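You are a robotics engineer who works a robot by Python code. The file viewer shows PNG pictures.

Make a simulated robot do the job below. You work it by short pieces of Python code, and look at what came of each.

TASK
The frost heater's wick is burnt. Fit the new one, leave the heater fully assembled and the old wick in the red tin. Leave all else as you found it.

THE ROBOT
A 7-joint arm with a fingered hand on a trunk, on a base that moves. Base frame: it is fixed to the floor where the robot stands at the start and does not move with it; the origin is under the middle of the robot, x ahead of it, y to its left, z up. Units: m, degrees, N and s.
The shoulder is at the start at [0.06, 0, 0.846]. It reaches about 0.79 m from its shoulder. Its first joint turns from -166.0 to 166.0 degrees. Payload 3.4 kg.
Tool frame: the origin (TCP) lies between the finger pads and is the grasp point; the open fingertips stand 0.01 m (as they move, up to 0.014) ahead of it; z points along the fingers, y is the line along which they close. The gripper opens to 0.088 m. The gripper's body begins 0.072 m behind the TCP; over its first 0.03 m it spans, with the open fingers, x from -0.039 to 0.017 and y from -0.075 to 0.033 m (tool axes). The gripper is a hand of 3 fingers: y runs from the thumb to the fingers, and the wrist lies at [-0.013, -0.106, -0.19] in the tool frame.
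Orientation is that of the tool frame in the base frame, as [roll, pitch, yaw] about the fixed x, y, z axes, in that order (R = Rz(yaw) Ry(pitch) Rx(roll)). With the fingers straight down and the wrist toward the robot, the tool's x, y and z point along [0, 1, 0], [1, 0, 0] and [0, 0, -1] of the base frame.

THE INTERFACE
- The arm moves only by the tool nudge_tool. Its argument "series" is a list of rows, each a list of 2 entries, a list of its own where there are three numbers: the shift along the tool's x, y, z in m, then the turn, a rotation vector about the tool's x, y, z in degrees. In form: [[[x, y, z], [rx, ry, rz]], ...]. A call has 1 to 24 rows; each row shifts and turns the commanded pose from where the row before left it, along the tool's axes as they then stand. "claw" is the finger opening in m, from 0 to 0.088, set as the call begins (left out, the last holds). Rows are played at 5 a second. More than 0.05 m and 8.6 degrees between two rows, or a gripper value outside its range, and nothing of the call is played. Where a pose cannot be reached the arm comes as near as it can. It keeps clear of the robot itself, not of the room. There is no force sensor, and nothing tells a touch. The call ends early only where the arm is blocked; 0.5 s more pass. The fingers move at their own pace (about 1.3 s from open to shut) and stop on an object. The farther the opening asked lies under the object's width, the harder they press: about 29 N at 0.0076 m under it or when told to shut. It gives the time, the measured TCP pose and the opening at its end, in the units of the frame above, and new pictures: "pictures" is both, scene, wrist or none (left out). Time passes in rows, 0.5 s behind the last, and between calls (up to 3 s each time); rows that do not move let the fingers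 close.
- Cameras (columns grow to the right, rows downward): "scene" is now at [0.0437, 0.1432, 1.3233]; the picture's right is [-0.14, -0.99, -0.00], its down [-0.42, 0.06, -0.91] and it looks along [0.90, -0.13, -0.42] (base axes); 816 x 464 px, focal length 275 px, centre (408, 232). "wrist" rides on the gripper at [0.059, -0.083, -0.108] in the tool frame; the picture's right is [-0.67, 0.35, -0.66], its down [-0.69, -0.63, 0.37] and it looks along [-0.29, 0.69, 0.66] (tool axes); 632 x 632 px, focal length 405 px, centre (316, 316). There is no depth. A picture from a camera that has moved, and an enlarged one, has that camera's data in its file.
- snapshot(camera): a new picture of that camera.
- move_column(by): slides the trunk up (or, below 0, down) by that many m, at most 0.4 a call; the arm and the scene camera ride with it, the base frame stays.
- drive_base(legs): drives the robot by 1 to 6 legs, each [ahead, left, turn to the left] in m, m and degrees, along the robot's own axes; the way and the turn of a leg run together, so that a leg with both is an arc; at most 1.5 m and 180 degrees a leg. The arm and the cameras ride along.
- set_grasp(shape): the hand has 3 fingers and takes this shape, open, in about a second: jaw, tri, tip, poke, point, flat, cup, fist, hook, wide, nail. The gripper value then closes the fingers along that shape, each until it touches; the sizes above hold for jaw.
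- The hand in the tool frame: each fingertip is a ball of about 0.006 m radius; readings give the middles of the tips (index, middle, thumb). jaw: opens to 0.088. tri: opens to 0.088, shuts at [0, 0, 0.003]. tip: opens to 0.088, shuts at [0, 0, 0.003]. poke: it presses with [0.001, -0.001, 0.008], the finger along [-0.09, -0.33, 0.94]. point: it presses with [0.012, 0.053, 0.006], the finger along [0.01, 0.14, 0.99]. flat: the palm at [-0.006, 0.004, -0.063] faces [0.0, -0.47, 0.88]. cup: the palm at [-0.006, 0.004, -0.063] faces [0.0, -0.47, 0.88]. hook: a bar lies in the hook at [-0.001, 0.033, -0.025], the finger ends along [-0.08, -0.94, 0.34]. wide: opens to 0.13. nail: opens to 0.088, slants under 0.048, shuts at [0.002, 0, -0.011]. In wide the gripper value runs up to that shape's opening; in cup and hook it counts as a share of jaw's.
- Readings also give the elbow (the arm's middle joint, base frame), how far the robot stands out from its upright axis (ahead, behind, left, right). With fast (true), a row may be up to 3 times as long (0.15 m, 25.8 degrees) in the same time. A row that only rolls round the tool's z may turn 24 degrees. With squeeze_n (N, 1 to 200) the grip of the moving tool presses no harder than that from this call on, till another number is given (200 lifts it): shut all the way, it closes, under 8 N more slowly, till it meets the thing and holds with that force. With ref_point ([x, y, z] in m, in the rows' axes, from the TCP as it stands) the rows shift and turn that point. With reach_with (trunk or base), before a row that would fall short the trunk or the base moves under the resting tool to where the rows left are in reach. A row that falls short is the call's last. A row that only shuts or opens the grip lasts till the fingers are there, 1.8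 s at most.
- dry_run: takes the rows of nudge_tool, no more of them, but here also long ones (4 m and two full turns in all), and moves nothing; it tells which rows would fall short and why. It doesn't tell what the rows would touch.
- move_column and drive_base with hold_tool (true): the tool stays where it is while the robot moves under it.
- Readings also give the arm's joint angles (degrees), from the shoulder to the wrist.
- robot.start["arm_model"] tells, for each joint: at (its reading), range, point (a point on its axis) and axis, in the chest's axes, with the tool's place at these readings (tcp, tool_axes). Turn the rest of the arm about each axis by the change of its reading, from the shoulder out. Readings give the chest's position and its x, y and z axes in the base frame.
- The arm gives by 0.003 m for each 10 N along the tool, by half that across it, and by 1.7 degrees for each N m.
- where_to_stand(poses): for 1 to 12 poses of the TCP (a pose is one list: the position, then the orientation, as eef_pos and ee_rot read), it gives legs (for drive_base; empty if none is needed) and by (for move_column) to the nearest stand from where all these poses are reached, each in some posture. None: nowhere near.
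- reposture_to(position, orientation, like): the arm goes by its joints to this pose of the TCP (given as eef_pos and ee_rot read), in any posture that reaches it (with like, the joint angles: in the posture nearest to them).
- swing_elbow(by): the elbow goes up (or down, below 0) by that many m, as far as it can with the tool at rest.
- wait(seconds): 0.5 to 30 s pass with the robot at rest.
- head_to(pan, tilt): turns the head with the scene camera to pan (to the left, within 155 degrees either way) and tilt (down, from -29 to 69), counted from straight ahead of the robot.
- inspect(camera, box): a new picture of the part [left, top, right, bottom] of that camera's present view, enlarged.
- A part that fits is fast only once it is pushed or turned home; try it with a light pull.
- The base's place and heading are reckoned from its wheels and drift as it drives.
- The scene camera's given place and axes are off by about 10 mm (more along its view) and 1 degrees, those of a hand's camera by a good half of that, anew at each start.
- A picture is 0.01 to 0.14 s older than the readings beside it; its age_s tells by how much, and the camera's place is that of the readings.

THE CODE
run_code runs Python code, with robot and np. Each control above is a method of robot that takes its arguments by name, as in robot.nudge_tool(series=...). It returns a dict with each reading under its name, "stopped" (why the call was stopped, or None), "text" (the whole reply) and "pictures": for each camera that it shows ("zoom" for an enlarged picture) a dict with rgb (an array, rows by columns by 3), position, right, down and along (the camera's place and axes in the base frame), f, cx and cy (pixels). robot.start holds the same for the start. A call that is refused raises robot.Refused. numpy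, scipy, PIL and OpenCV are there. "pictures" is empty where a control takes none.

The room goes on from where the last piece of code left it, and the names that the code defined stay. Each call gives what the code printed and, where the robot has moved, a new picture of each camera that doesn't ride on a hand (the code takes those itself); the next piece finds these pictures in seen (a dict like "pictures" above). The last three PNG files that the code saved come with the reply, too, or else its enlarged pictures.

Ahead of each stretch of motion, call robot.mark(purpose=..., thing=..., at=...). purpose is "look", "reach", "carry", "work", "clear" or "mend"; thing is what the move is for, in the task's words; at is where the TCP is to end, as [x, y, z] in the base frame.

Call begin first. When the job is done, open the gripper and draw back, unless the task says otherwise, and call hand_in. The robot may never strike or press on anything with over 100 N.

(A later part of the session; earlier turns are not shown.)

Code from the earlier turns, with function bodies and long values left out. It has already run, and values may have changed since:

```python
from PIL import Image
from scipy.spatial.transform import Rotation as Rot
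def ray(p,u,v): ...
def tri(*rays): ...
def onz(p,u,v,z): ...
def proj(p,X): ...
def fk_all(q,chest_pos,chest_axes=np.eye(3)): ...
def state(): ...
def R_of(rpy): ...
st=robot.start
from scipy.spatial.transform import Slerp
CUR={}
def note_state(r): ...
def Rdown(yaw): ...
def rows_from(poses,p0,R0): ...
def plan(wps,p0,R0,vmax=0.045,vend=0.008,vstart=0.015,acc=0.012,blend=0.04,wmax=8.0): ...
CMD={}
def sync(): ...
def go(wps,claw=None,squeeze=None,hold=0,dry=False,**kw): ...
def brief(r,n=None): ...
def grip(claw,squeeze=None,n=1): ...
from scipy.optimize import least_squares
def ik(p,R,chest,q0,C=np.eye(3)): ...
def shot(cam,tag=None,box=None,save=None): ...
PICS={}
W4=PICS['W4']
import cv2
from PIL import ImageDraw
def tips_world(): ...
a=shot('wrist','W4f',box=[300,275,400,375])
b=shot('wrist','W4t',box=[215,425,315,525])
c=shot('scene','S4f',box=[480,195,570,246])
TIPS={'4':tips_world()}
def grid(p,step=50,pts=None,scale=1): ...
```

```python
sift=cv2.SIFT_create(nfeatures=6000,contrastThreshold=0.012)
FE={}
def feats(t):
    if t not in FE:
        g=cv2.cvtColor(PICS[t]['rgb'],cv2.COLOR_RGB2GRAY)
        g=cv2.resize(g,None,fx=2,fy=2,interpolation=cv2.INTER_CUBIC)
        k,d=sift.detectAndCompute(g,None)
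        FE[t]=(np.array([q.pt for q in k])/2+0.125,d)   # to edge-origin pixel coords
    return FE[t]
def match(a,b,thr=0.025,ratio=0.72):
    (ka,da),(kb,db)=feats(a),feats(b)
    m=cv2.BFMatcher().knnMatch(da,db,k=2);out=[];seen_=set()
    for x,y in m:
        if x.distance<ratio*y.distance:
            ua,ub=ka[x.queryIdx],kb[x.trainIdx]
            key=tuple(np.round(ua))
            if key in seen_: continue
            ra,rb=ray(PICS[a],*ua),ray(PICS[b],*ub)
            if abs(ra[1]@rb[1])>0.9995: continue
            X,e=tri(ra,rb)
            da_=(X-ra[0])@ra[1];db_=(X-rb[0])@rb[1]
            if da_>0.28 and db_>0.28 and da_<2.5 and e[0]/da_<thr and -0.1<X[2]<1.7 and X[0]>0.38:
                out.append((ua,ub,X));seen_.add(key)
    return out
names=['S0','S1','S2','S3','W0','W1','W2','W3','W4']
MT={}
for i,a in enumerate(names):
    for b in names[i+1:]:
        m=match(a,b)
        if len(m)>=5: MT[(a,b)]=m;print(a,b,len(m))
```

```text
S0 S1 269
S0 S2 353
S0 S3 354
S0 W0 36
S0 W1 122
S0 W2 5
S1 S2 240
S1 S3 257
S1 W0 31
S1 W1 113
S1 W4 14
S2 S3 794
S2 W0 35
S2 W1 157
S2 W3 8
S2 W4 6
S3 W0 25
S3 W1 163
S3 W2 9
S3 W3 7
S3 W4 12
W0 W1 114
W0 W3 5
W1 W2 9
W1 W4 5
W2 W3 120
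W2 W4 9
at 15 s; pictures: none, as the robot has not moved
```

```python
TIPOBS=[]  # (pic, u,v, X world, sigma m)
T4=TIPS['4']
TIPOBS+=[(PICS['W4f'],205,223,T4[0],0.0004),(PICS['W4f'],347,374,T4[1],0.0004),(PICS['W4t'],305,308,T4[2],0.0008),
         (PICS['S4f'],251,245,T4[0],0.0008),(PICS['S4f'],284,223,T4[1],0.0008),(PICS['S4f'],539,372,T4[2],0.001)]
T0=[np.array(st['eef_pos'])+R_of(st['ee_rot'])@np.array(f) for f in st['fingertips']]
TIPOBS+=[(PICS['W0'],310+215/6.32,250+255/6.32,T0[0],0.0006),(PICS['W0'],310+345/6.32,250+398/6.32,T0[1],0.0005),(PICS['W0'],200+268/6.32,470+320/6.32,T0[2],0.001)]
CAL={'wrist':np.zeros(6),'scene':np.zeros(6)}; STAND={0:np.zeros(3),1:np.zeros(3),2:np.zeros(3)}
def campose(p,cal=None,stand=None,dp=None):
    cal=CAL if cal is None else cal; stand=STAND if stand is None else stand
    Rc=np.array([p['right'],p['down'],p['along']]).T
    U,_,Vt=np.linalg.svd(Rc);Rc=U@Vt
    d=cal[p['cam']]
    o=np.array(p['position'])+Rc@d[:3];Rc=Rc@Rot.from_rotvec(d[3:]).as_matrix()
    if dp is not None:
        o=o+dp[:3];Rc=Rot.from_rotvec(dp[3:]).as_matrix()@Rc
    s=stand.get(p.get('stand'),np.zeros(3))
    if np.any(s):
        Rz=Rot.from_rotvec([0,0,s[2]]).as_matrix();c=np.array([0.18,-0.45,0])
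        o=Rz@(o-c)+c+np.array([s[0],s[1],0]);Rc=Rz@Rc
    return o,Rc
def cp(p,**k):
    o,Rc=campose(p,**k);q=dict(p);q.update(position=o,right=Rc[:,0],down=Rc[:,1],along=Rc[:,2]);return q
def dirs(p,Rc,uv):
    uv=np.atleast_2d(uv);d=np.c_[(uv[:,0]-p['cx'])/p['f'],(uv[:,1]-p['cy'])/p['f'],np.ones(len(uv))]
    d=d@Rc.T;return d/np.linalg.norm(d,axis=1)[:,None]
def run_ba(names,MT,stands=(0,1),verbose=True):
    MA={k:(np.array([x[0] for x in v]),np.array([x[1] for x in v])) for k,v in MT.items()}
    ns=len(stands)
    def unpack(x):
        cal={'wrist':x[:6],'scene':x[6:12]};stand={s:x[12+3*i:15+3*i] for i,s in enumerate(stands)}
        dps={n:x[12+3*ns+6*i:18+3*ns+6*i] for i,n in enumerate(names)}
        return cal,stand,dps
    def res(x,parts=False):
        cal,stand,dps=unpack(x);C={n:campose(PICS[n],cal,stand,dps[n]) for n in names};out=[];det={}
        for (a,b),(ua,ub) in MA.items():
            da=dirs(PICS[a],C[a][1],ua);db=dirs(PICS[b],C[b][1],ub);t=C[b][0]-C[a][0];t=t/np.linalg.norm(t)
            na=np.cross(t,da);nb=np.cross(t,db)
            e=np.einsum('ij,ij->i',na,db)/np.sqrt((na**2).sum(1)/PICS[b]['f']**2+(nb**2).sum(1)/PICS[a]['f']**2)
            det[(a,b)]=e;e=e/0.3
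            e=np.sign(e)*np.sqrt(np.log1p(e**2))*min(1,np.sqrt(80/len(e)))
            out.append(e)
        tp=[]
        for p,u,v,X,sg in TIPOBS:
            o,Rc=campose(p,cal,{});d=Rc.T@(X-o)
            tp.append((d[:2]-d[2]*np.array([(u-p['cx'])/p['f'],(v-p['cy'])/p['f']])));out.append(tp[-1]/sg)
        out+=[cal['wrist']/np.array([.004,.004,.006,.008,.008,.008]),cal['scene']/np.array([.008,.008,.012,.015,.015,.015])]
        for s in stands: out.append(stand[s]/np.array([.008,.008,.008]))
        for n in names: out.append(dps[n]/(np.array([.0005]*3+[.001]*3)*(1.5 if n[0]=='S' else 1)))
        if parts: return det,np.array(tp)
        return np.concatenate(out)
    x0=np.zeros(12+3*ns+6*len(names));x0[:6]=CAL['wrist'];x0[6:12]=CAL['scene']
    for i,s in enumerate(stands): x0[12+3*i:15+3*i]=STAND.get(s,np.zeros(3))
    s=least_squares(res,x0,x_scale=0.003,max_nfev=60)
    cal,stand,dps=unpack(s.x);cov=np.linalg.inv(s.jac.T@s.jac);sd=np.sqrt(np.diag(cov))
    if verbose:
        for k,o in(('wrist',0),('scene',6)): print(k,np.round(cal[k][:3]*1000,1),np.round(np.degrees(cal[k][3:]),2),'sd',np.round(sd[o:o+3]*1000,1),np.round(np.degrees(sd[o+3:o+6]),2))
        for k in stand: print(k,np.round(stand[k][:2]*1000,1),np.round(np.degrees(stand[k][2]),2))
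        det,tp=res(s.x,True);print({k:round(float(np.median(abs(e))),2) for k,e in det.items()});print(np.round(tp*1000,1).tolist())
        for n in names: print(n,np.round(dps[n][:3]*1000,1),np.round(np.degrees(dps[n][3:]),2))
    CAL.update(cal);STAND.update(stand);return dps
DPS=run_ba(names,MT)
```

```text
wrist [-2.8  5.9  3.9] [ 0.31 -0.17 -0.32] sd [0.3 0.4 1. ] [0.1  0.07 0.08]
scene [-2.8  5.5 -6.3] [-0.81 -0.11  0.52] sd [1.1 0.9 1.2] [0.08 0.09 0.09]
0 [-2.3 -1.6] -0.21
1 [ 0.6 -0.4] 0.05
{('S0', 'S1'): 0.08, ('S0', 'S2'): 0.12, ('S0', 'S3'): 0.13, ('S0', 'W0'): 0.31, ('S0', 'W1'): 0.17, ('S0', 'W2'): 4.6, ('S1', 'S2'): 0.11, ('S1', 'S3'): 0.09, ('S1', 'W0'): 1.41, ('S1', 'W1'): 0.21, ('S1', 'W4'): 1.42, ('S2', 'S3'): 0.11, ('S2', 'W0'): 0.31, ('S2', 'W1'): 0.2, ('S2', 'W3'): 0.49, ('S2', 'W4'): 0.44, ('S3', 'W0'): 0.2, ('S3', 'W1'): 0.19, ('S3', 'W2'): 0.12, ('S3', 'W3'): 0.28, ('S3', 'W4'): 0.43, ('W0', 'W1'): 0.16, ('W0', 'W3'): 0.79, ('W1', 'W2'): 0.23, ('W1', 'W4'): 0.63, ('W2', 'W3'): 0.25, ('W2', 'W4'): 0.57}
[[0.1, 0.2], [-0.1, 0.2], [0.7, 1.6], [-0.2, 0.3], [-0.5, 0.1], [1.4, -0.1], [0.1, -0.6], [-0.5, -0.5], [0.8, -1.2]]
S0 [0.4 0.2 0.2] [ 0.01 -0.03  0.  ]
S1 [-0.3  0.3  0.1] [0.03 0.   0.01]
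S2 [-0.1  0.  -0.1] [-0.01 -0.01 -0.  ]
S3 [ 0.4 -0.1  0.1] [-0.01 -0.02  0.01]
W0 [0.2 0.1 0.1] [ 0.02  0.05 -0.  ]
W1 [-0.3 -0.3 -0.2] [-0.06  0.01  0.  ]
W2 [ 0.1 -0.   0.2] [ 0.01 -0.02 -0.  ]
W3 [0.1 0.1 0. ] [ 0.   -0.04  0.  ]
W4 [-0.2  0.  -0.2] [0.01 0.02 0.  ]
at 15 s; pictures: none, as the robot has not moved
```

```python
from scipy.ndimage import map_coordinates, gaussian_filter
def projN(p,X):
    d=np.atleast_2d(X)-p['position'];z=d@p['along']
    return np.c_[p['cx']+p['f']*(d@p['right'])/z,p['cy']+p['f']*(d@p['down'])/z]
def circ(c,n=120,a0=0,a1=360,axis=None):
    t=np.radians(np.linspace(a0,a1,n));P=np.c_[c[3]*np.cos(t),c[3]*np.sin(t),0*t]
    if len(c)>4: P=P@Rot.from_rotvec([c[4],c[5],0]).as_matrix().T
    return P+np.array(c[:3])
def overlay(p,circles=(),pts=(),save=None,col=(255,0,0)):
    q=cp(p);im=np.ascontiguousarray(p['rgb'].copy())
    for c in circles:
        u=projN(q,circ(c,90))-0.5
        for a in u: cv2.circle(im,(int(a[0]*16),int(a[1]*16)),14,col,-1,cv2.LINE_AA,4)
    for X in pts:
        a=projN(q,X)[0]-0.5;cv2.drawMarker(im,(int(round(a[0])),int(round(a[1]))),(0,255,255),cv2.MARKER_CROSS,11,1)
    if save: Image.fromarray(im).save(save)
    return im
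def circ_res(q,uv,c):
    # distance (m, across the ray) of pixel rays from circle
    P=projN(q,circ(c,721));uv=np.atleast_2d(uv)
    D=np.linalg.norm(uv[:,None]-P[None],axis=2);i=np.clip(D.argmin(1),1,719)
    t=P[i+1]-P[i-1];t/=np.linalg.norm(t,axis=1)[:,None];n=np.c_[t[:,1],-t[:,0]]
    return ((uv-P[i])*n).sum(1)
def edges(p,c,w=6,a0=0,a1=360,n=120,thr=3):
    q=cp(p);P=projN(q,circ(c,n,a0,a1));t=np.gradient(P,axis=0);t/=np.linalg.norm(t,axis=1)[:,None];N=np.c_[t[:,1],-t[:,0]]
    im=gaussian_filter(p['rgb'].astype(float),(1,1,0));s=np.arange(-w,w+.01,0.25);out=[]
    for a,nn in zip(P,N):
        xy=a[None]+s[:,None]*nn[None]-0.5
        if xy.min()<1 or xy[:,0].max()>im.shape[1]-2 or xy[:,1].max()>im.shape[0]-2: continue
        v=np.array([map_coordinates(im[...,k],[xy[:,1],xy[:,0]],order=1) for k in range(3)])
        g=np.linalg.norm(np.gradient(v,0.25,axis=1),axis=0);g=gaussian_filter(g,2);j=g.argmax()
        if g[j]>thr and 1<j<len(s)-2: out.append(xy[j]+0.5)
    return np.array(out).reshape(-1,2)
def fit_pts(obs,c0,free=(0,1,2,3),fs=1.0):
    c0=np.array(c0,float);free=list(free);qs=[cp(p) for p,_ in obs]
    def f(x):
        c=c0.copy();c[free]=x
        return np.concatenate([circ_res(q,np.array(uv,float),c) for q,(p,uv) in zip(qs,obs) if len(uv)])
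    s=least_squares(f,c0[free],x_scale=0.001,loss='cauchy',f_scale=fs,diff_step=None)
    c=c0.copy();c[free]=s.x;return c,float(np.median(abs(f(s.x)))),len(s.fun)
def fit_circle(views,c0,free=(0,1,2,3),ws=(8,4,3),thr=3):
    c=np.array(c0,float)
    for w in ws:
        obs=[]
        for v in views:
            p,a0,a1=(v,0,360) if isinstance(v,dict) else v
            obs.append((p,edges(p,c,w,a0,a1,thr=thr)))
        c,e,n=fit_pts(obs,c,free)
    print('circle',c,'med px',round(e,2),n);return c
hood,e,n=fit_pts([(PICS['W4hood'],[(250,67),(92,250),(160,460),(350,575),(515,400),(400,143),(140,110),(470,530)]),(PICS['S4z'],[(151,298),(250,234),(395,322),(300,389),(200,366),(360,268)])],[0.82,-0.385,1.06,0.055],fs=5)
print(hood,e)
hood=fit_circle([PICS['W4hood'],PICS['S4z'],PICS['S3z']],hood,ws=(4,3))
kt,e,n=fit_pts([(PICS['S4z'],[(283,229),(258,245),(308,248),(283,261)])],[hood[0],hood[1],1.095,0.01],free=(2,3),fs=3);print(kt,e)
overlay(PICS['W4hood'],[hood,kt],save='a.png');overlay(PICS['S4z'],[hood,kt],save='b.png');overlay(PICS['S3z'],[hood,kt],save='c.png');
```

```text
[ 0.8226 -0.3859  1.0532  0.0582] 1.2592798539706807
circle [ 0.8219 -0.3862  1.0538  0.0582] med px 0.44 324
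[ 0.8219 -0.3862  1.0914  0.0118] 0.8219044299639623
at 15 s; pictures: a.png, b.png, c.png
```

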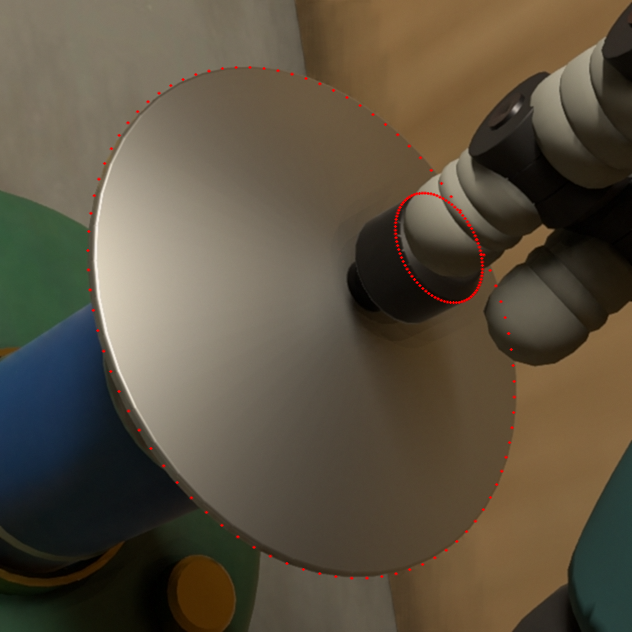

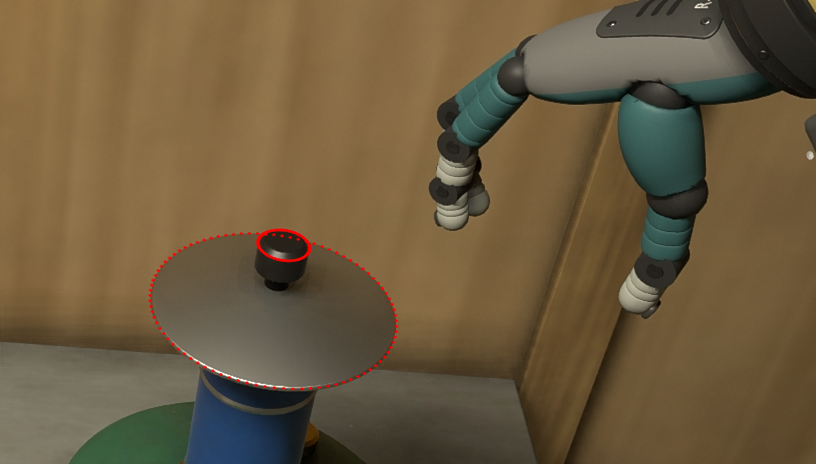

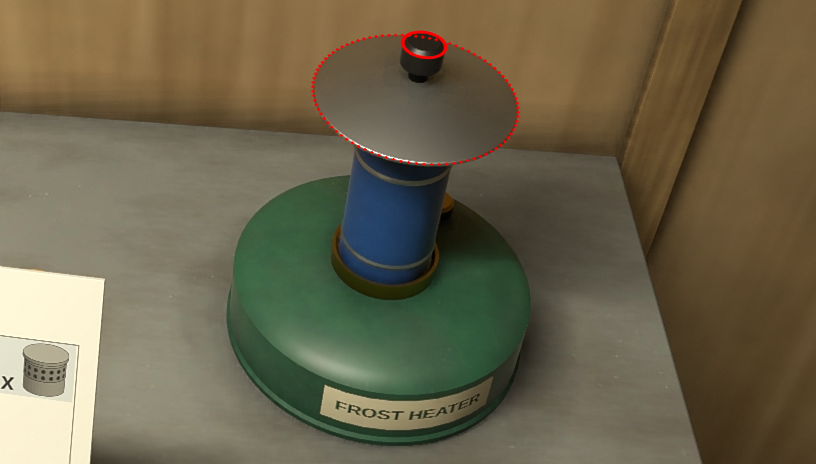

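```python
HX=hood[:2].copy()
kb,e,n=fit_pts([(PICS['W4hood'],[(356,250),(370,297),(400,320),(420,322)]),(PICS['S4z'],[(256,268),(270,280),(285,282),(300,277)])],[*HX,1.076,0.012],free=(2,3),fs=3);print('knob bottom',kb,e)
shot('wrist','W4tank',box=[85,285,295,495]);shot('wrist','W4ring',box=[165,320,275,430])
shot('scene','S4ring',box=[440,250,510,290])
ring,e,n=fit_pts([(PICS['S3z'],[(332,250),(350,274),(385,286),(420,279),(439,256)])],[*HX,0.935,0.033],free=(2,3),fs=3);print(ring,e)
ring=fit_circle([(PICS['W4ring'],110,300),(PICS['S4ring'],80,260)],ring,ws=(5,3))
tb,e,n=fit_pts([(PICS['S3z'],[(227,320),(260,395),(380,445),(480,418),(300,425)]),(PICS['W4'],[(94,395),(110,445),(150,477),(110,345)])],[*HX,0.86,0.095],fs=3);print(tb,e)
tb=fit_circle([(PICS['W4tank'],130,290),(PICS['S3z'],100,240)],tb,ws=(4,3))
overlay(PICS['W4ring'],[ring],save='a.png');overlay(PICS['W4tank'],[ring,tb],save='b.png');overlay(PICS['S4ring'],[ring],save='c.png');
C=lambda t:cp(PICS[t])
print('bench BR',tri(ray(C('S3z'),617,156),ray(C('W4'),335,543.5),ray(C('W2'),217.5,124)))
print('bench FR',tri(ray(C('S3'),569,435.5),ray(C('W1'),277,414),ray(C('S0'),689,317)))
print('card TR',tri(ray(C('S3'),412,275.5),ray(C('W1'),263,113),ray(C('S0'),534.5,196.5)))
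print('card TL',tri(ray(C('S3'),232.5,254.5),ray(C('S1'),197,217),ray(C('S0'),353,205)))
print('card BR',tri(ray(C('W0'),196,154),ray(C('W1'),120,257),ray(C('S3'),403,402)))
```

```text
knob bottom [ 0.8219 -0.3862  1.0788  0.0116] 0.4882551426636455
[ 0.8219 -0.3862  0.9279  0.0337] 1.1450767400679778
circle [ 0.8222 -0.386   0.9276  0.0334] med px 0.24 176
[ 0.8215 -0.3843  0.8493  0.0947] 0.6561825342180073
circle [ 0.8208 -0.3854  0.8523  0.0952] med px 0.42 179
bench BR (array([ 1.0147, -0.5798,  0.8496]), [0.003363884076893349, 0.0016149807119197604, 0.003741586864779783])
bench FR (array([ 0.4389, -0.5857,  0.8484]), [0.0018531213930507435, 0.0020576866767866263, 0.0006836283713915678])
card TR (array([ 0.6012, -0.2319,  1.1164]), [0.001041423709248894, 0.0010908038774211524, 0.0007898944222897545])
card TL (array([0.6123, 0.1859, 1.1162]), [0.000506765294865141, 0.0011323045986544127, 0.0008107488726714931])
card BR (array([ 0.4525, -0.2286,  0.8585]), [0.0010296577209294186, 0.002827282559902212, 0.0026373266027905915])
at 15 s; pictures: a.png, b.png, c.png
```

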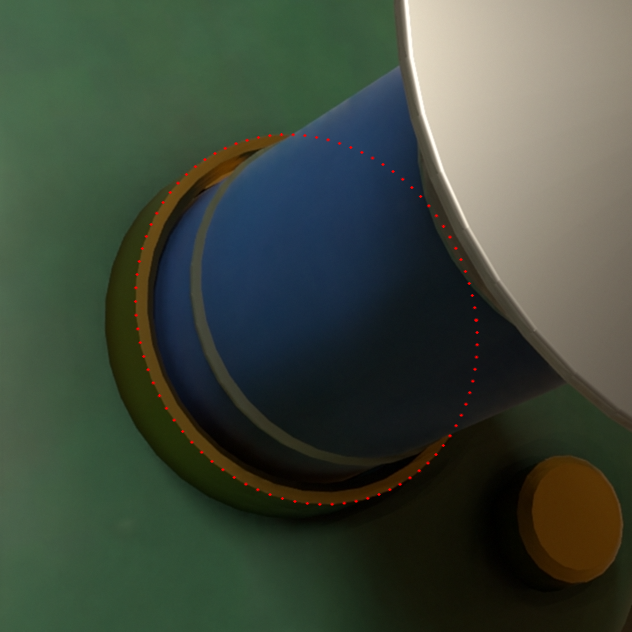

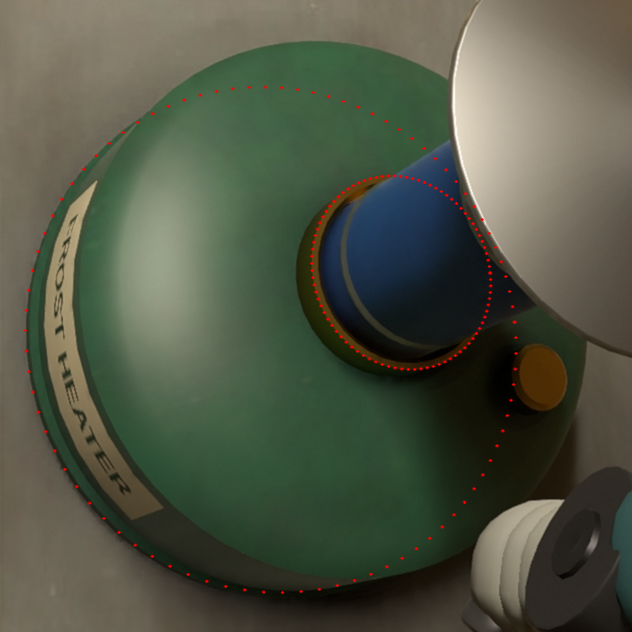

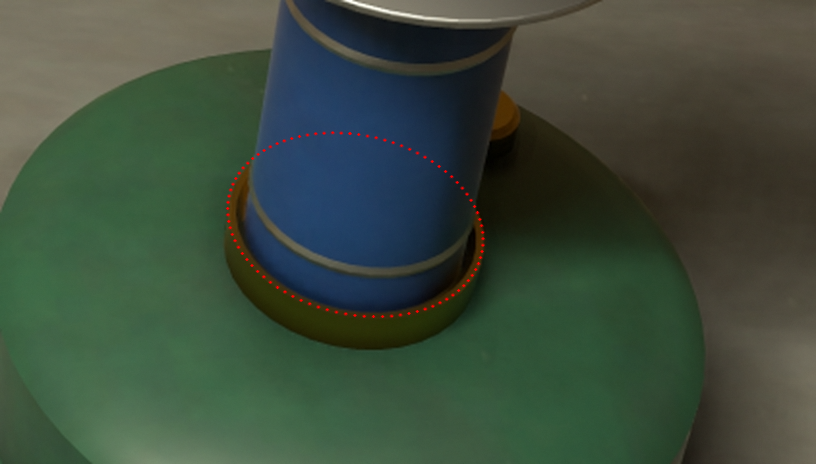

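```python
ZB=0.850; R140=Rdown(140)
HC=np.array([0.8221,-0.3861])
def tcp_for(xy,z,R,off=(-0.0017,0,0)):
    return np.array([xy[0],xy[1],z])-R@np.array(off)
sync()
G_hood=tcp_for(HC,1.089,R140)
robot.mark(purpose='reach', thing='hood of the frost heater', at=G_hood.tolist())
go([(G_hood+[0,0,0.05],R140),(G_hood,R140)],claw=0.05,vend=0.006,acc=0.008)
print(G_hood)
shot('wrist','W5',save='wrist.png')
p=shot('wrist','W5z',box=[200,280,400,480]);overlay(p,[hood,kt,kb],tips_world(),save='a.png')
p=shot('scene','S5z',box=[435,200,525,260]);overlay(p,[hood,kt,kb],tips_world(),save='b.png');
```

```text
rows 10 t=17.4 pos [ 0.8215 -0.3825  1.0858] rot [179.7, -0.1, 140.0] err mm [ 0.7  2.5 -3.2] deg [ 0.29 -0.12 -0.  ] open 0.0499 q [12.7, 46.0, 23.0, 48.4, 12.8, 63.2, -53.2] elbow [0.4512, -0.4866, 1.254] chest [0.1848, -0.4551, 1.0961]
[ 0.8208 -0.385   1.089 ]
at 17 s; pictures: scene, wrist.png, a.png, b.png
```

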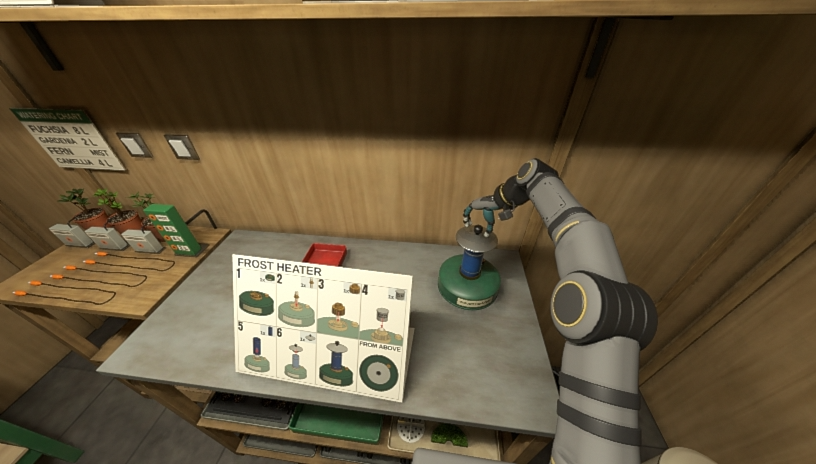

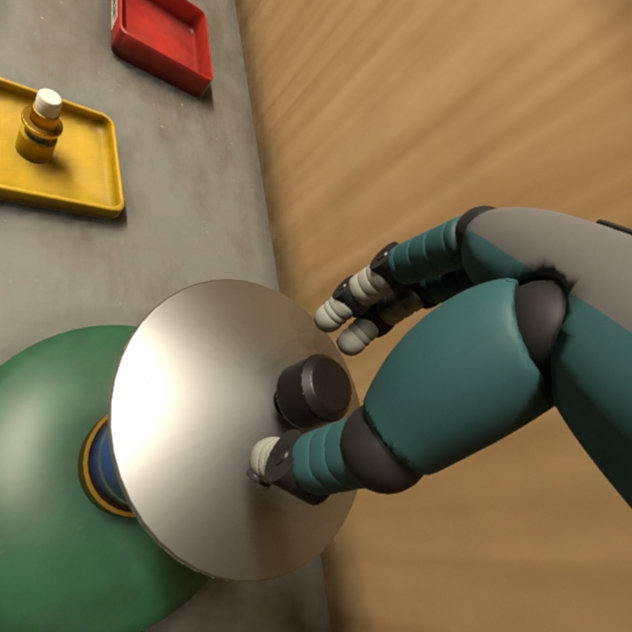

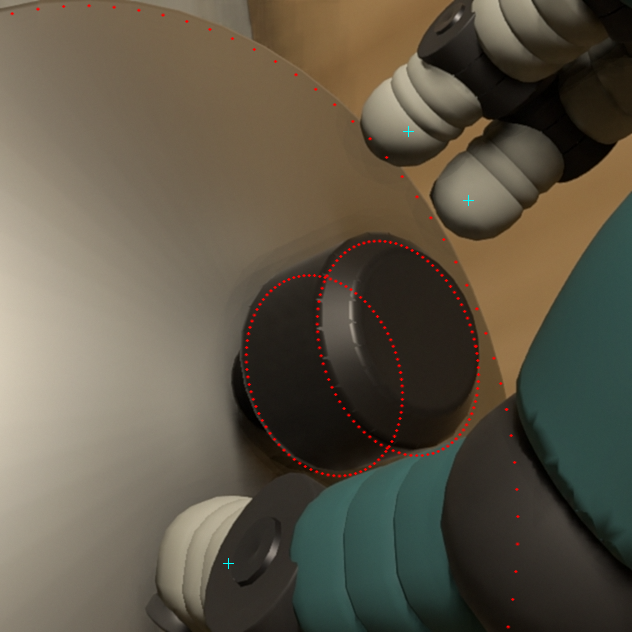

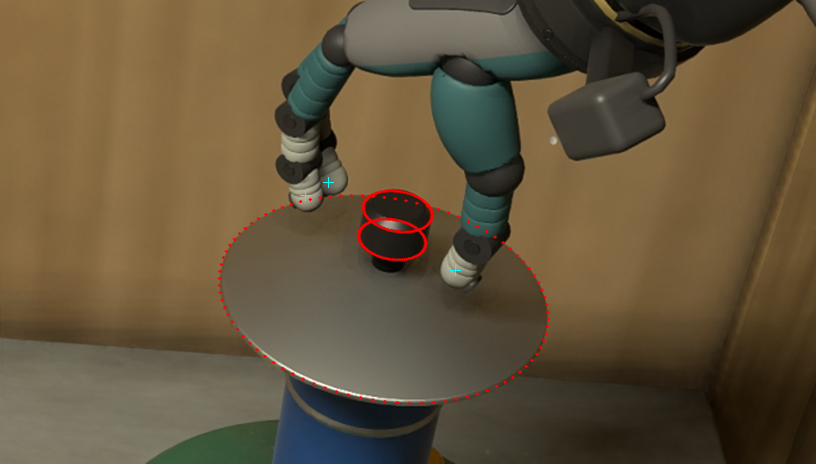

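```python
def camR(p):
    Rc=np.array([p['right'],p['down'],p['along']]).T;U,_,Vt=np.linalg.svd(Rc);return U@Vt
Rs=R_of(st['ee_rot']);p0=st['pictures']
print(p0.keys())
for t,pp,RR in [('W0',np.array(st['eef_pos']),Rs)]+[(t,PICS[t]['tcp'],PICS[t]['R']) for t in ['W3','W4','W4tray','W4hood','W4f','W4t','W4ring','W5','W5z']]:
    p=PICS[t];print(t,RR.T@(p['position']-pp),np.degrees(Rot.from_matrix(RR.T@camR(p)).as_rotvec()),p['position'])
p=shot('wrist');print(CUR['R'].T@(p['position']-CUR['p']),p['position'])
print(robot.dry_run(series=[[[0,0,0],[0,0,0]]]))
```

```text
dict_keys(['scene', 'wrist'])
W0 [ 0.0581 -0.0837 -0.1093] [-41.5882  46.9009 130.7491] [ 0.0814 -0.3088  1.1788]
W3 [ 0.0592 -0.0808 -0.11  ] [-41.5597  46.8541 130.7528] [ 0.2673 -0.7628  1.4286]
W4 [ 0.0585 -0.0824 -0.1084] [-41.5048  46.9035 130.9553] [ 0.6143 -0.4871  1.2929]
W4tray [ 0.0585 -0.0824 -0.1084] [-41.5048  46.9035 130.9553] [ 0.6143 -0.4871  1.2929]
W4hood [ 0.0585 -0.0824 -0.1084] [-41.5048  46.9035 130.9553] [ 0.6143 -0.4871  1.2929]
W4f [ 0.0585 -0.0824 -0.1084] [-41.5048  46.9035 130.9553] [ 0.6143 -0.4871  1.2929]
W4t [ 0.0585 -0.0824 -0.1084] [-41.5048  46.9035 130.9553] [ 0.6143 -0.4871  1.2929]
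W4ring [ 0.0585 -0.0824 -0.1084] [-41.5048  46.9035 130.9553] [ 0.6143 -0.4871  1.2929]
W5 [ 0.0591 -0.0835 -0.1105] [-41.5174  47.0583 130.7213] [ 0.7223 -0.409   1.196 ]
W5z [ 0.0591 -0.0835 -0.1105] [-41.5174  47.0583 130.7213] [ 0.7223 -0.409   1.196 ]
[ 0.0591 -0.0835 -0.1105] [ 0.7223 -0.409   1.196 ]
{'stopped': None, 'text': 'every row is in reach\nfingertips at the last pose, as now bent (base frame): [[0.837, -0.356, 1.084], [0.848, -0.365, 1.084], [0.801, -0.407, 1.084]]', 'every row is in reach': '', 'fingertips at the last pose, as now bent (base frame)': [[0.837, -0.356, 1.084], [0.848, -0.365, 1.084], [0.801, -0.407, 1.084]], 'pictures': {}}
at 17 s; pictures: scene
```

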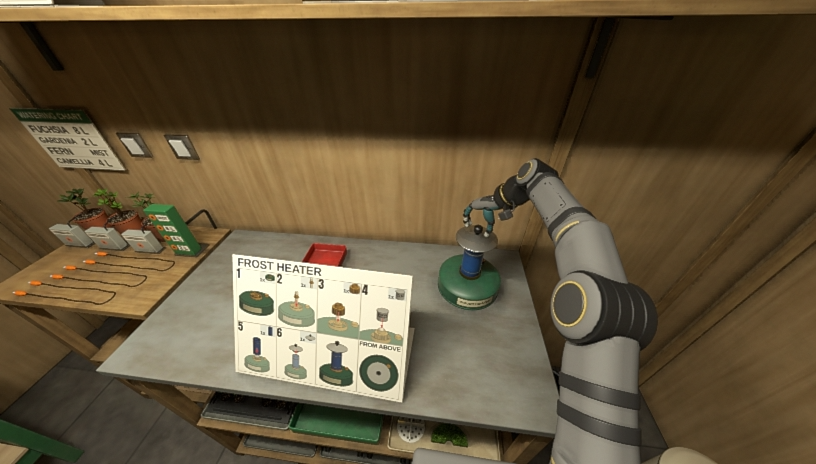

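```python
KEY='fingertips at the last pose, as now bent (base frame)'
def get_cmd(n=10):
    F=np.array(CUR['r']['fingertips']);R=CUR['R'];est=[]
    rng=np.random.default_rng(0)
    A=[];B=[]
    for k in range(n*4):
        d=[np.zeros(3),np.array([0.2,0,0]),np.array([0,-0.2,0]),np.array([0,0,-0.2])][k%4]+rng.uniform(-0.002,0.002,3)
        T=np.array(robot.dry_run(series=[[d.tolist(),[0,0,0]]])[KEY])
        for f,t in zip(F,T): A.append(f+d);B.append(t)
    A=np.array(A);B=np.array(B)
    Rr,_=Rot.align_vectors(B-B.mean(0),A-A.mean(0));Rm=Rr.as_matrix();p=B.mean(0)-Rm@A.mean(0)
    print('cmd',p,Rr.as_euler('xyz',degrees=True),'rms',np.std(B-(A@Rm.T+p)))
    return p,Rm
import time;t0=time.time()
pc,Rc_=get_cmd(6);print(time.time()-t0)
h5=fit_circle([PICS['W5']],hood,free=(0,1,2),ws=(5,3,2))
h5=fit_circle([PICS['W5']],h5,free=(0,1,2,3),ws=(2,))
h5s=fit_circle([PICS['S5z']],hood,free=(0,1),ws=(5,3,2))
print(hood)
```

```text
cmd [ 0.8213 -0.383   1.0873] [179.7005  -0.1238 139.9623] rms 0.0004971440840146673
7.014768838882446
circle [ 0.8224 -0.385   1.054   0.0582] med px 0.43 99
circle [ 3.0464  0.2373 -1.9956  1.3692] med px 0.41 101
circle [ 0.8222 -0.3863  1.0538  0.0582] med px 0.46 92
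[ 0.8219 -0.3862  1.0538  0.0582]
at 17 s; pictures: scene
```

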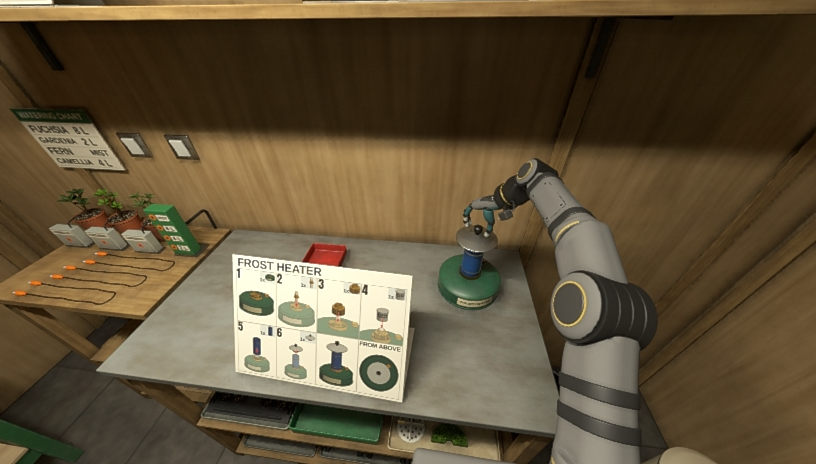

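```python
# exact commanded pose at W4 by undoing the last relative move
p4s,R4s=PICS['W4']['tcp'],PICS['W4']['R']
Rrel=R4s.T@R140;trel=R4s.T@(G_hood-p4s)
R4c=Rc_@Rrel.T;p4c=pc-R4c@trel;print('cmd at W4',p4c,Rot.from_matrix(R4c).as_euler('xyz',degrees=True))
CMD['p'],CMD['R']=pc.copy(),Rc_.copy()
M0p=np.array([0.059,-0.083,-0.1085]);M0R=Rot.from_rotvec(np.radians([-41.54,46.93,130.79])).as_matrix()
def setpose(p,tcp,R):
    p.setdefault('raw',(p['position'],p['right'],p['down'],p['along']))
    Rc=R@M0R;p.update(position=tcp+R@M0p,right=Rc[:,0],down=Rc[:,1],along=Rc[:,2],tcp=tcp.copy(),R=R.copy())
for t,p in PICS.items():
    if t.startswith('W4'): setpose(p,p4c,R4c)
    if t.startswith('W5'): setpose(p,pc,Rc_)
for t in ['S3','S4','S5z']: print(t,PICS[t]['position'],PICS[t]['right'],PICS[t]['along'])
SP=np.mean([PICS[t]['position'] for t in ['S3','S4','S5z']],0);SR=Rot.from_matrix([camR(PICS[t]) for t in ['S3','S4','S5z']]).mean().as_matrix()
def setscene(p): p.update(position=SP,right=SR[:,0],down=SR[:,1],along=SR[:,2])
for t,p in PICS.items():
    if t[:2] in('S3','S4','S5'): setscene(p)
_shot=shot
def shot(cam,tag=None,box=None,save=None):
    p=_shot(cam,tag,box,save);p['tips']=np.array(CUR['r']['fingertips'])
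    if cam=='wrist': setpose(p,CMD['p'],CMD['R'])
    elif CUR.get('stand')==2 and np.linalg.norm(p['position']-SP)<0.004: setscene(p)
    return p
def tips_world(): return [CMD['p']+CMD['R']@np.array(f) for f in CUR['r']['fingertips']]
F4=np.array([[0.0054, 0.0359, 0.0034], [-0.0091, 0.0359, 0.0037], [-0.0006, -0.0372, 0.003]]);T4=[p4c+R4c@f for f in F4];T5=tips_world()
W0t=dict(PICS['W0']);setpose(W0t,np.zeros(3),np.eye(3));W0t['stand']=None;T0=np.array(st['fingertips'])
TIPOBS=[(PICS['W4f'],205,223,T4[0],0.0004),(PICS['W4f'],347,374,T4[1],0.0004),(PICS['W4t'],305,308,T4[2],0.0008),
 (PICS['S4f'],251,245,T4[0],0.001),(PICS['S4f'],284,223,T4[1],0.001),(PICS['S4f'],539,372,T4[2],0.0012),
 (W0t,310+215/6.32,250+255/6.32,T0[0],0.0006),(W0t,310+345/6.32,250+398/6.32,T0[1],0.0005),(W0t,200+268/6.32,470+320/6.32,T0[2],0.001),
 (PICS['W5z'],405,122,T5[0],0.0004),(PICS['W5z'],477,195,T5[1],0.0004),(PICS['W5z'],224,563,T5[2],0.001),
 (PICS['S5z'],306,194,T5[0],0.0007),(PICS['S5z'],331,179,T5[1],0.0007),(PICS['S5z'],458,271,T5[2],0.0008)]
names=['S0','S1','S2','S3','W0','W1','W2','W3','W4','W5']
for a in names[:-1]:
    m=match(a,'W5')
    if len(m)>=8: MT[(a,'W5')]=m;print(a,len(m))
DPS=run_ba(names,MT)
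hood=fit_circle([PICS['W4hood'],PICS['S4z'],PICS['S3z'],PICS['W5'],PICS['S5z']],hood,ws=(8,4,3))
for t in ['W4hood','S4z','W5','S5z']: print(t);fit_circle([PICS[t]],hood,free=(0,1,2),ws=(6,3))
```

```text
cmd at W4 [ 0.712  -0.4604  1.1819] [-179.9997   -0.0233  140.0617]
S3 [ 0.2203 -0.2834  1.5499] [ 0.1414 -0.9899  0.    ] [ 0.7811  0.1116 -0.6144]
S4 [ 0.2208 -0.2826  1.5498] [ 0.1414 -0.9899  0.0004] [ 0.7809  0.1113 -0.6147]
S5z [ 0.2213 -0.2824  1.5498] [ 0.1414 -0.9899  0.0005] [ 0.7807  0.1113 -0.615 ]
W4 36
wrist [-1.8  6.1  4.5] [ 0.25 -0.25 -0.31] sd [0.3 0.3 0.9] [0.09 0.06 0.08]
scene [-4.   5.1 -5.6] [-0.82 -0.08  0.6 ] sd [1.  0.9 1.1] [0.07 0.08 0.09]
0 [-2.5  1.1] -0.23
1 [0.7 0.5] 0.06
{('S0', 'S1'): 0.09, ('S0', 'S2'): 0.13, ('S0', 'S3'): 0.12, ('S0', 'W0'): 0.29, ('S0', 'W1'): 0.17, ('S0', 'W2'): 4.64, ('S1', 'S2'): 0.11, ('S1', 'S3'): 0.1, ('S1', 'W0'): 1.27, ('S1', 'W1'): 0.21, ('S1', 'W4'): 1.46, ('S2', 'S3'): 0.11, ('S2', 'W0'): 0.32, ('S2', 'W1'): 0.19, ('S2', 'W3'): 0.45, ('S2', 'W4'): 0.44, ('S3', 'W0'): 0.21, ('S3', 'W1'): 0.18, ('S3', 'W2'): 0.22, ('S3', 'W3'): 0.27, ('S3', 'W4'): 0.48, ('W0', 'W1'): 0.17, ('W0', 'W3'): 0.94, ('W1', 'W2'): 0.23, ('W1', 'W4'): 0.17, ('W2', 'W3'): 0.26, ('W2', 'W4'): 0.65, ('W4', 'W5'): 0.42}
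[[-0.2, 0.0], [-0.4, 0.1], [0.2, 1.4], [-1.5, 1.5], [-1.8, 1.4], [-0.1, 1.4], [0.4, -0.3], [-0.1, -0.0], [0.8, -0.0], [0.9, -0.0], [-0.5, -0.3], [0.6, -0.3], [0.9, -0.7], [0.3, 0.1], [0.3, -1.3]]
S0 [ 0.4 -0.2  0.1] [-0.02 -0.01 -0.01]
S1 [-0.5  0.4  0.4] [0.02 0.03 0.01]
S2 [-0.  0.  0.] [-0.01 -0.   -0.01]
S3 [ 0.3 -0.   0.3] [ 0.01 -0.02  0.01]
W0 [ 0.2  0.2 -0.1] [0.03 0.05 0.  ]
W1 [-0.1 -0.3 -0.2] [-0.05 -0.01 -0.01]
W2 [ 0.  -0.   0.2] [ 0.02 -0.01  0.  ]
W3 [0.1 0.3 0.1] [ 0.03 -0.05  0.03]
W4 [ 0.  -0.5 -0.3] [-0.06  0.   -0.04]
W5 [-0.2  0.3  0. ] [0.02 0.   0.02]
circle [ 0.8237 -0.3856  1.0523  0.0583] med px 0.52 458
W4hood
circle [ 0.8246 -0.3832  1.0513  0.0583] med px 0.41 87
S4z
circle [ 0.824  -0.3859  1.0519  0.0583] med px 0.22 113
W5
circle [ 0.8235 -0.3857  1.0531  0.0583] med px 0.46 101
S5z
circle [ 0.8247 -0.3861  1.0514  0.0583] med px 0.27 104
at 17 s; pictures: none, as the robot has not moved
```

```python
HC=np.array([0.8235,-0.3857])
G_hood=tcp_for(HC,1.0883,R140)
def go1(p,R,claw=None,squeeze=None,n=1,hold=0):
    p=np.array(p,float);sl=Slerp([0,1],Rot.from_matrix([CMD['R'],R]))
    poses=[(CMD['p']+(p-CMD['p'])*(k+1)/n,sl((k+1)/n).as_matrix()) for k in range(n)]
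    a=dict(series=rows_from(poses,CMD['p'],CMD['R'])+[[[0,0,0],[0,0,0]]]*hold)
    if claw is not None:a['claw']=claw
    if squeeze is not None:a['squeeze_n']=squeeze
    r=robot.nudge_tool(**a);note_state(r);CMD['p'],CMD['R']=p.copy(),R.copy()
    if r['stopped']: print('STOPPED',r['stopped'],r['text'])
    brief(r,n+hold);print(r['fingertips']);return r
go1(G_hood,R140,claw=0.0,squeeze=20,hold=4)
shot('wrist','W6',save='wrist.png')
p=shot('wrist','W6z',box=[200,280,400,480],save='a.png')
p=shot('scene','S6z',box=[435,200,525,260],save='b.png')
h6=fit_circle([PICS['W6']],hood,free=(0,1,2),ws=(6,3));h6s=fit_circle([PICS['S6z']],hood,free=(0,1,2),ws=(6,3))
```

```text
rows 5 t=18.9 pos [ 0.8235 -0.3836  1.0887] rot [179.7, 0.0, 140.0] err mm [1.3 1.  0.4] deg [ 0.23 -0.19  0.  ] open 0.0147 q [12.6, 46.6, 22.9, 47.1, 12.7, 64.0, -53.1] elbow [0.4526, -0.4886, 1.2513] chest [0.1847, -0.4551, 1.0961]
[[0.0056, 0.0141, 0.0043], [-0.0087, 0.0142, 0.0039], [0.0001, -0.0189, 0.003]]
circle [ 0.8232 -0.3862  1.052   0.0583] med px 0.37 97
circle [ 0.8249 -0.3862  1.0513  0.0583] med px 0.26 108
at 19 s; pictures: scene, wrist.png, a.png, b.png
```

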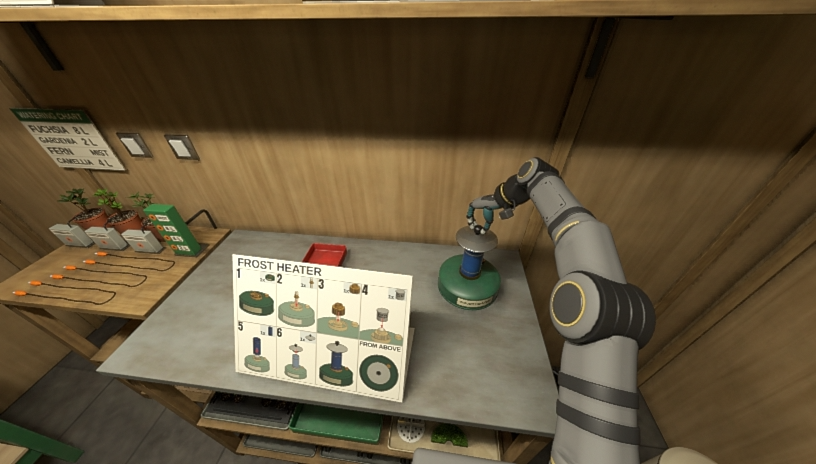

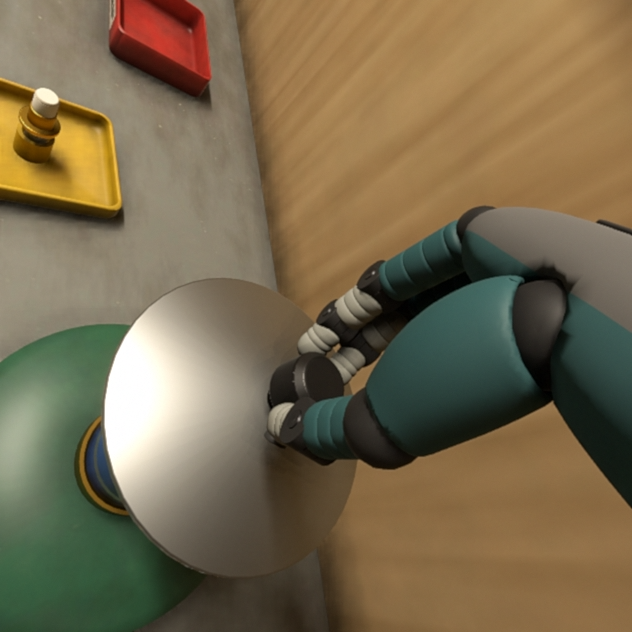

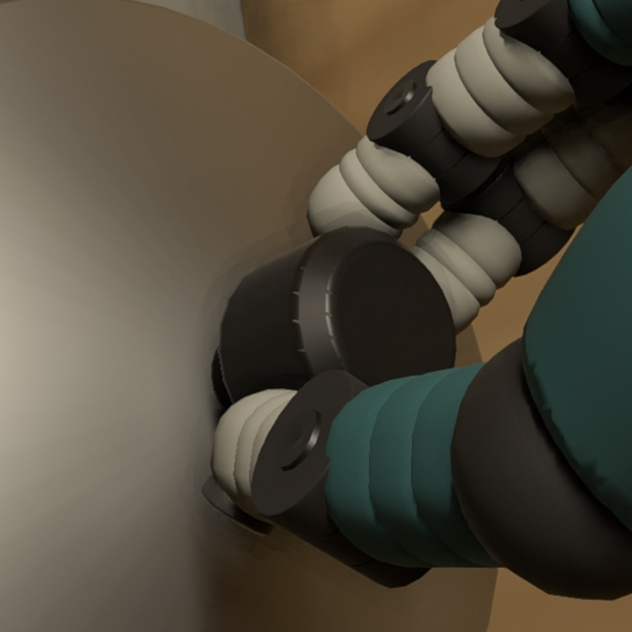

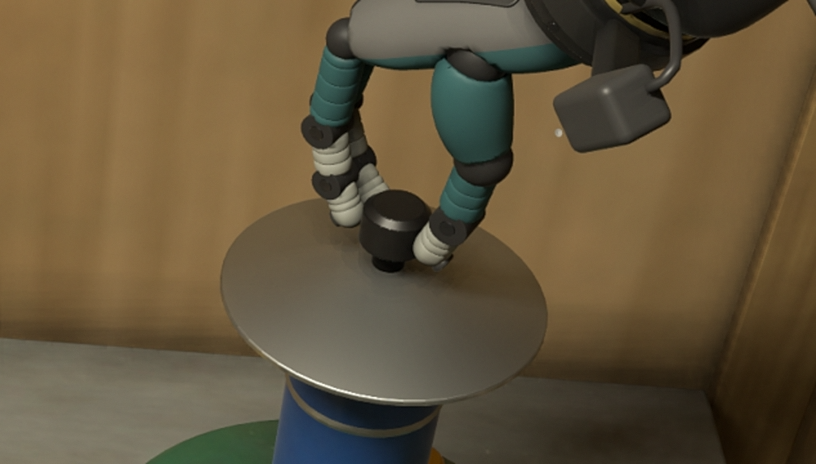

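```python
robot.mark(purpose='carry', thing='hood of the frost heater', at=[0.60,-0.345,0.92])
go([(G_hood+[0,0,0.04],R140)],vstart=0.005,acc=0.004,vend=0.01)
print(CUR['r']['fingertips'])
shot('wrist','W7',save='wrist.png')
p=shot('scene','S7z',box=[425,185,555,305],save='b.png')
```

```text
rows 5 t=20.4 pos [ 0.823  -0.3834  1.1272] rot [179.7, 0.0, 140.0] err mm [ 0.8  1.2 -1.1] deg [ 0.23 -0.19 -0.  ] open 0.0133 q [9.9, 49.1, 22.0, 34.8, 11.3, 72.8, -49.8] elbow [0.4607, -0.4788, 1.2431] chest [0.1848, -0.4551, 1.0961]
[[0.0052, 0.0121, 0.0024], [-0.0092, 0.0145, 0.0036], [-0.0006, -0.0149, 0.0025]]
at 20 s; pictures: scene, wrist.png, b.png
```

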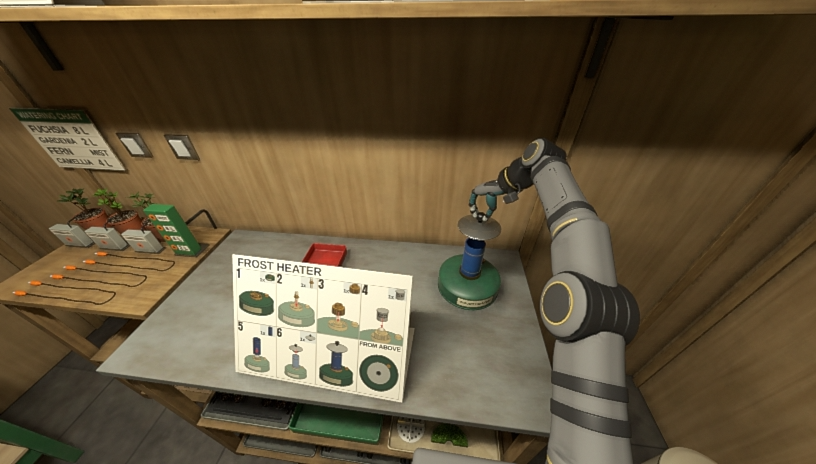

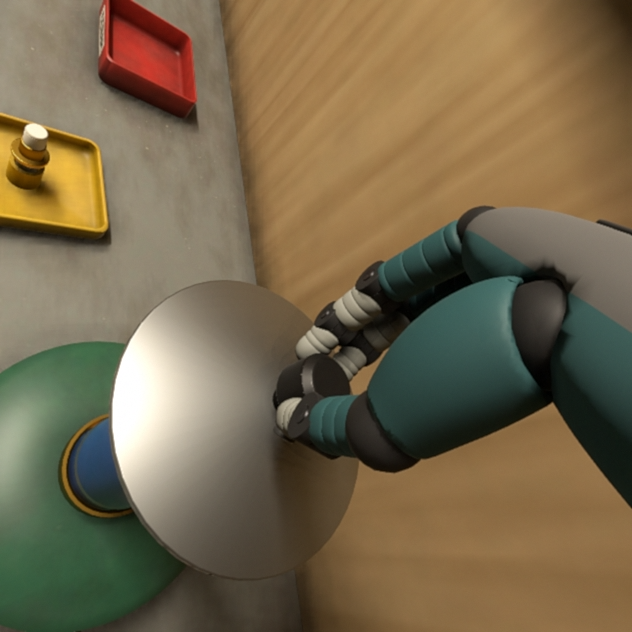

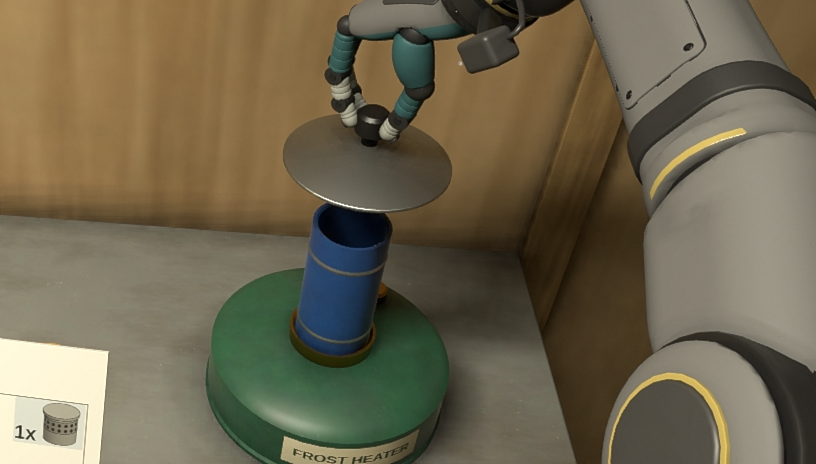

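```python
p=shot('scene','S7c',box=[450,225,500,285])
ct,e,n=fit_pts([(PICS['S7z'],[(313,222),(325,241),(352,249),(380,245),(392,229)])],[*HC,1.035,0.028],free=(2,3),fs=3);print(ct)
ct=fit_circle([(PICS['S7c'],70,290)],ct,free=(2,3),ws=(4,3))
overlay(p,[ct],save='a.png')
h7=fit_circle([PICS['W7']],hood+[0,0,0.04,0],free=(0,1,2),ws=(8,4,3))
h7=fit_circle([PICS['W7'],PICS['S7z']],list(h7)+[0,0],free=(0,1,2,4,5),ws=(4,3))
# rectify the card
TL=np.array([0.6123,0.1859,1.1162]);TR=np.array([0.6012,-0.2319,1.1164]);BR=np.array([0.4525,-0.2286,0.8585])
ex=(TR-TL);Wd=np.linalg.norm(ex);ex/=Wd;ey=BR-TR;ey-=ex*(ey@ex);Hd=np.linalg.norm(ey);ey/=Hd;print(Wd,Hd)
def rect(p,u0,v0,u1,v1,s):
    q=cp(p);U,V=np.meshgrid(np.arange(u0,u1,s),np.arange(v0,v1,s))
    X=TL+U[...,None]*ex+V[...,None]*ey;uv=projN(q,X.reshape(-1,3)).reshape(*U.shape,2)-0.5
    return cv2.remap(p['rgb'],uv[...,0].astype('f4'),uv[...,1].astype('f4'),cv2.INTER_CUBIC)
p=shot('scene','card6',box=[270,322,360,392])
Image.fromarray(rect(p,0.1,0.155,0.32,0.295,0.0002)).save('b.png')
p=shot('scene','card234',box=[272,275,412,350])
Image.fromarray(rect(p,0.1,0.03,0.42,0.165,0.00025)).save('c.png')
```

```text
[ 0.8235 -0.3857  1.0337  0.0286]
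circle [ 0.8235 -0.3857  1.0336  0.029 ] med px 0.34 78
circle [ 0.8252 -0.3869  1.0924  0.0583] med px 0.54 88
circle [ 0.8247 -0.3871  1.0926  0.0583 -0.0154  0.0272] med px 0.35 213
0.4179474727761851 0.2977158247254867
at 20 s; pictures: a.png, b.png, c.png
```

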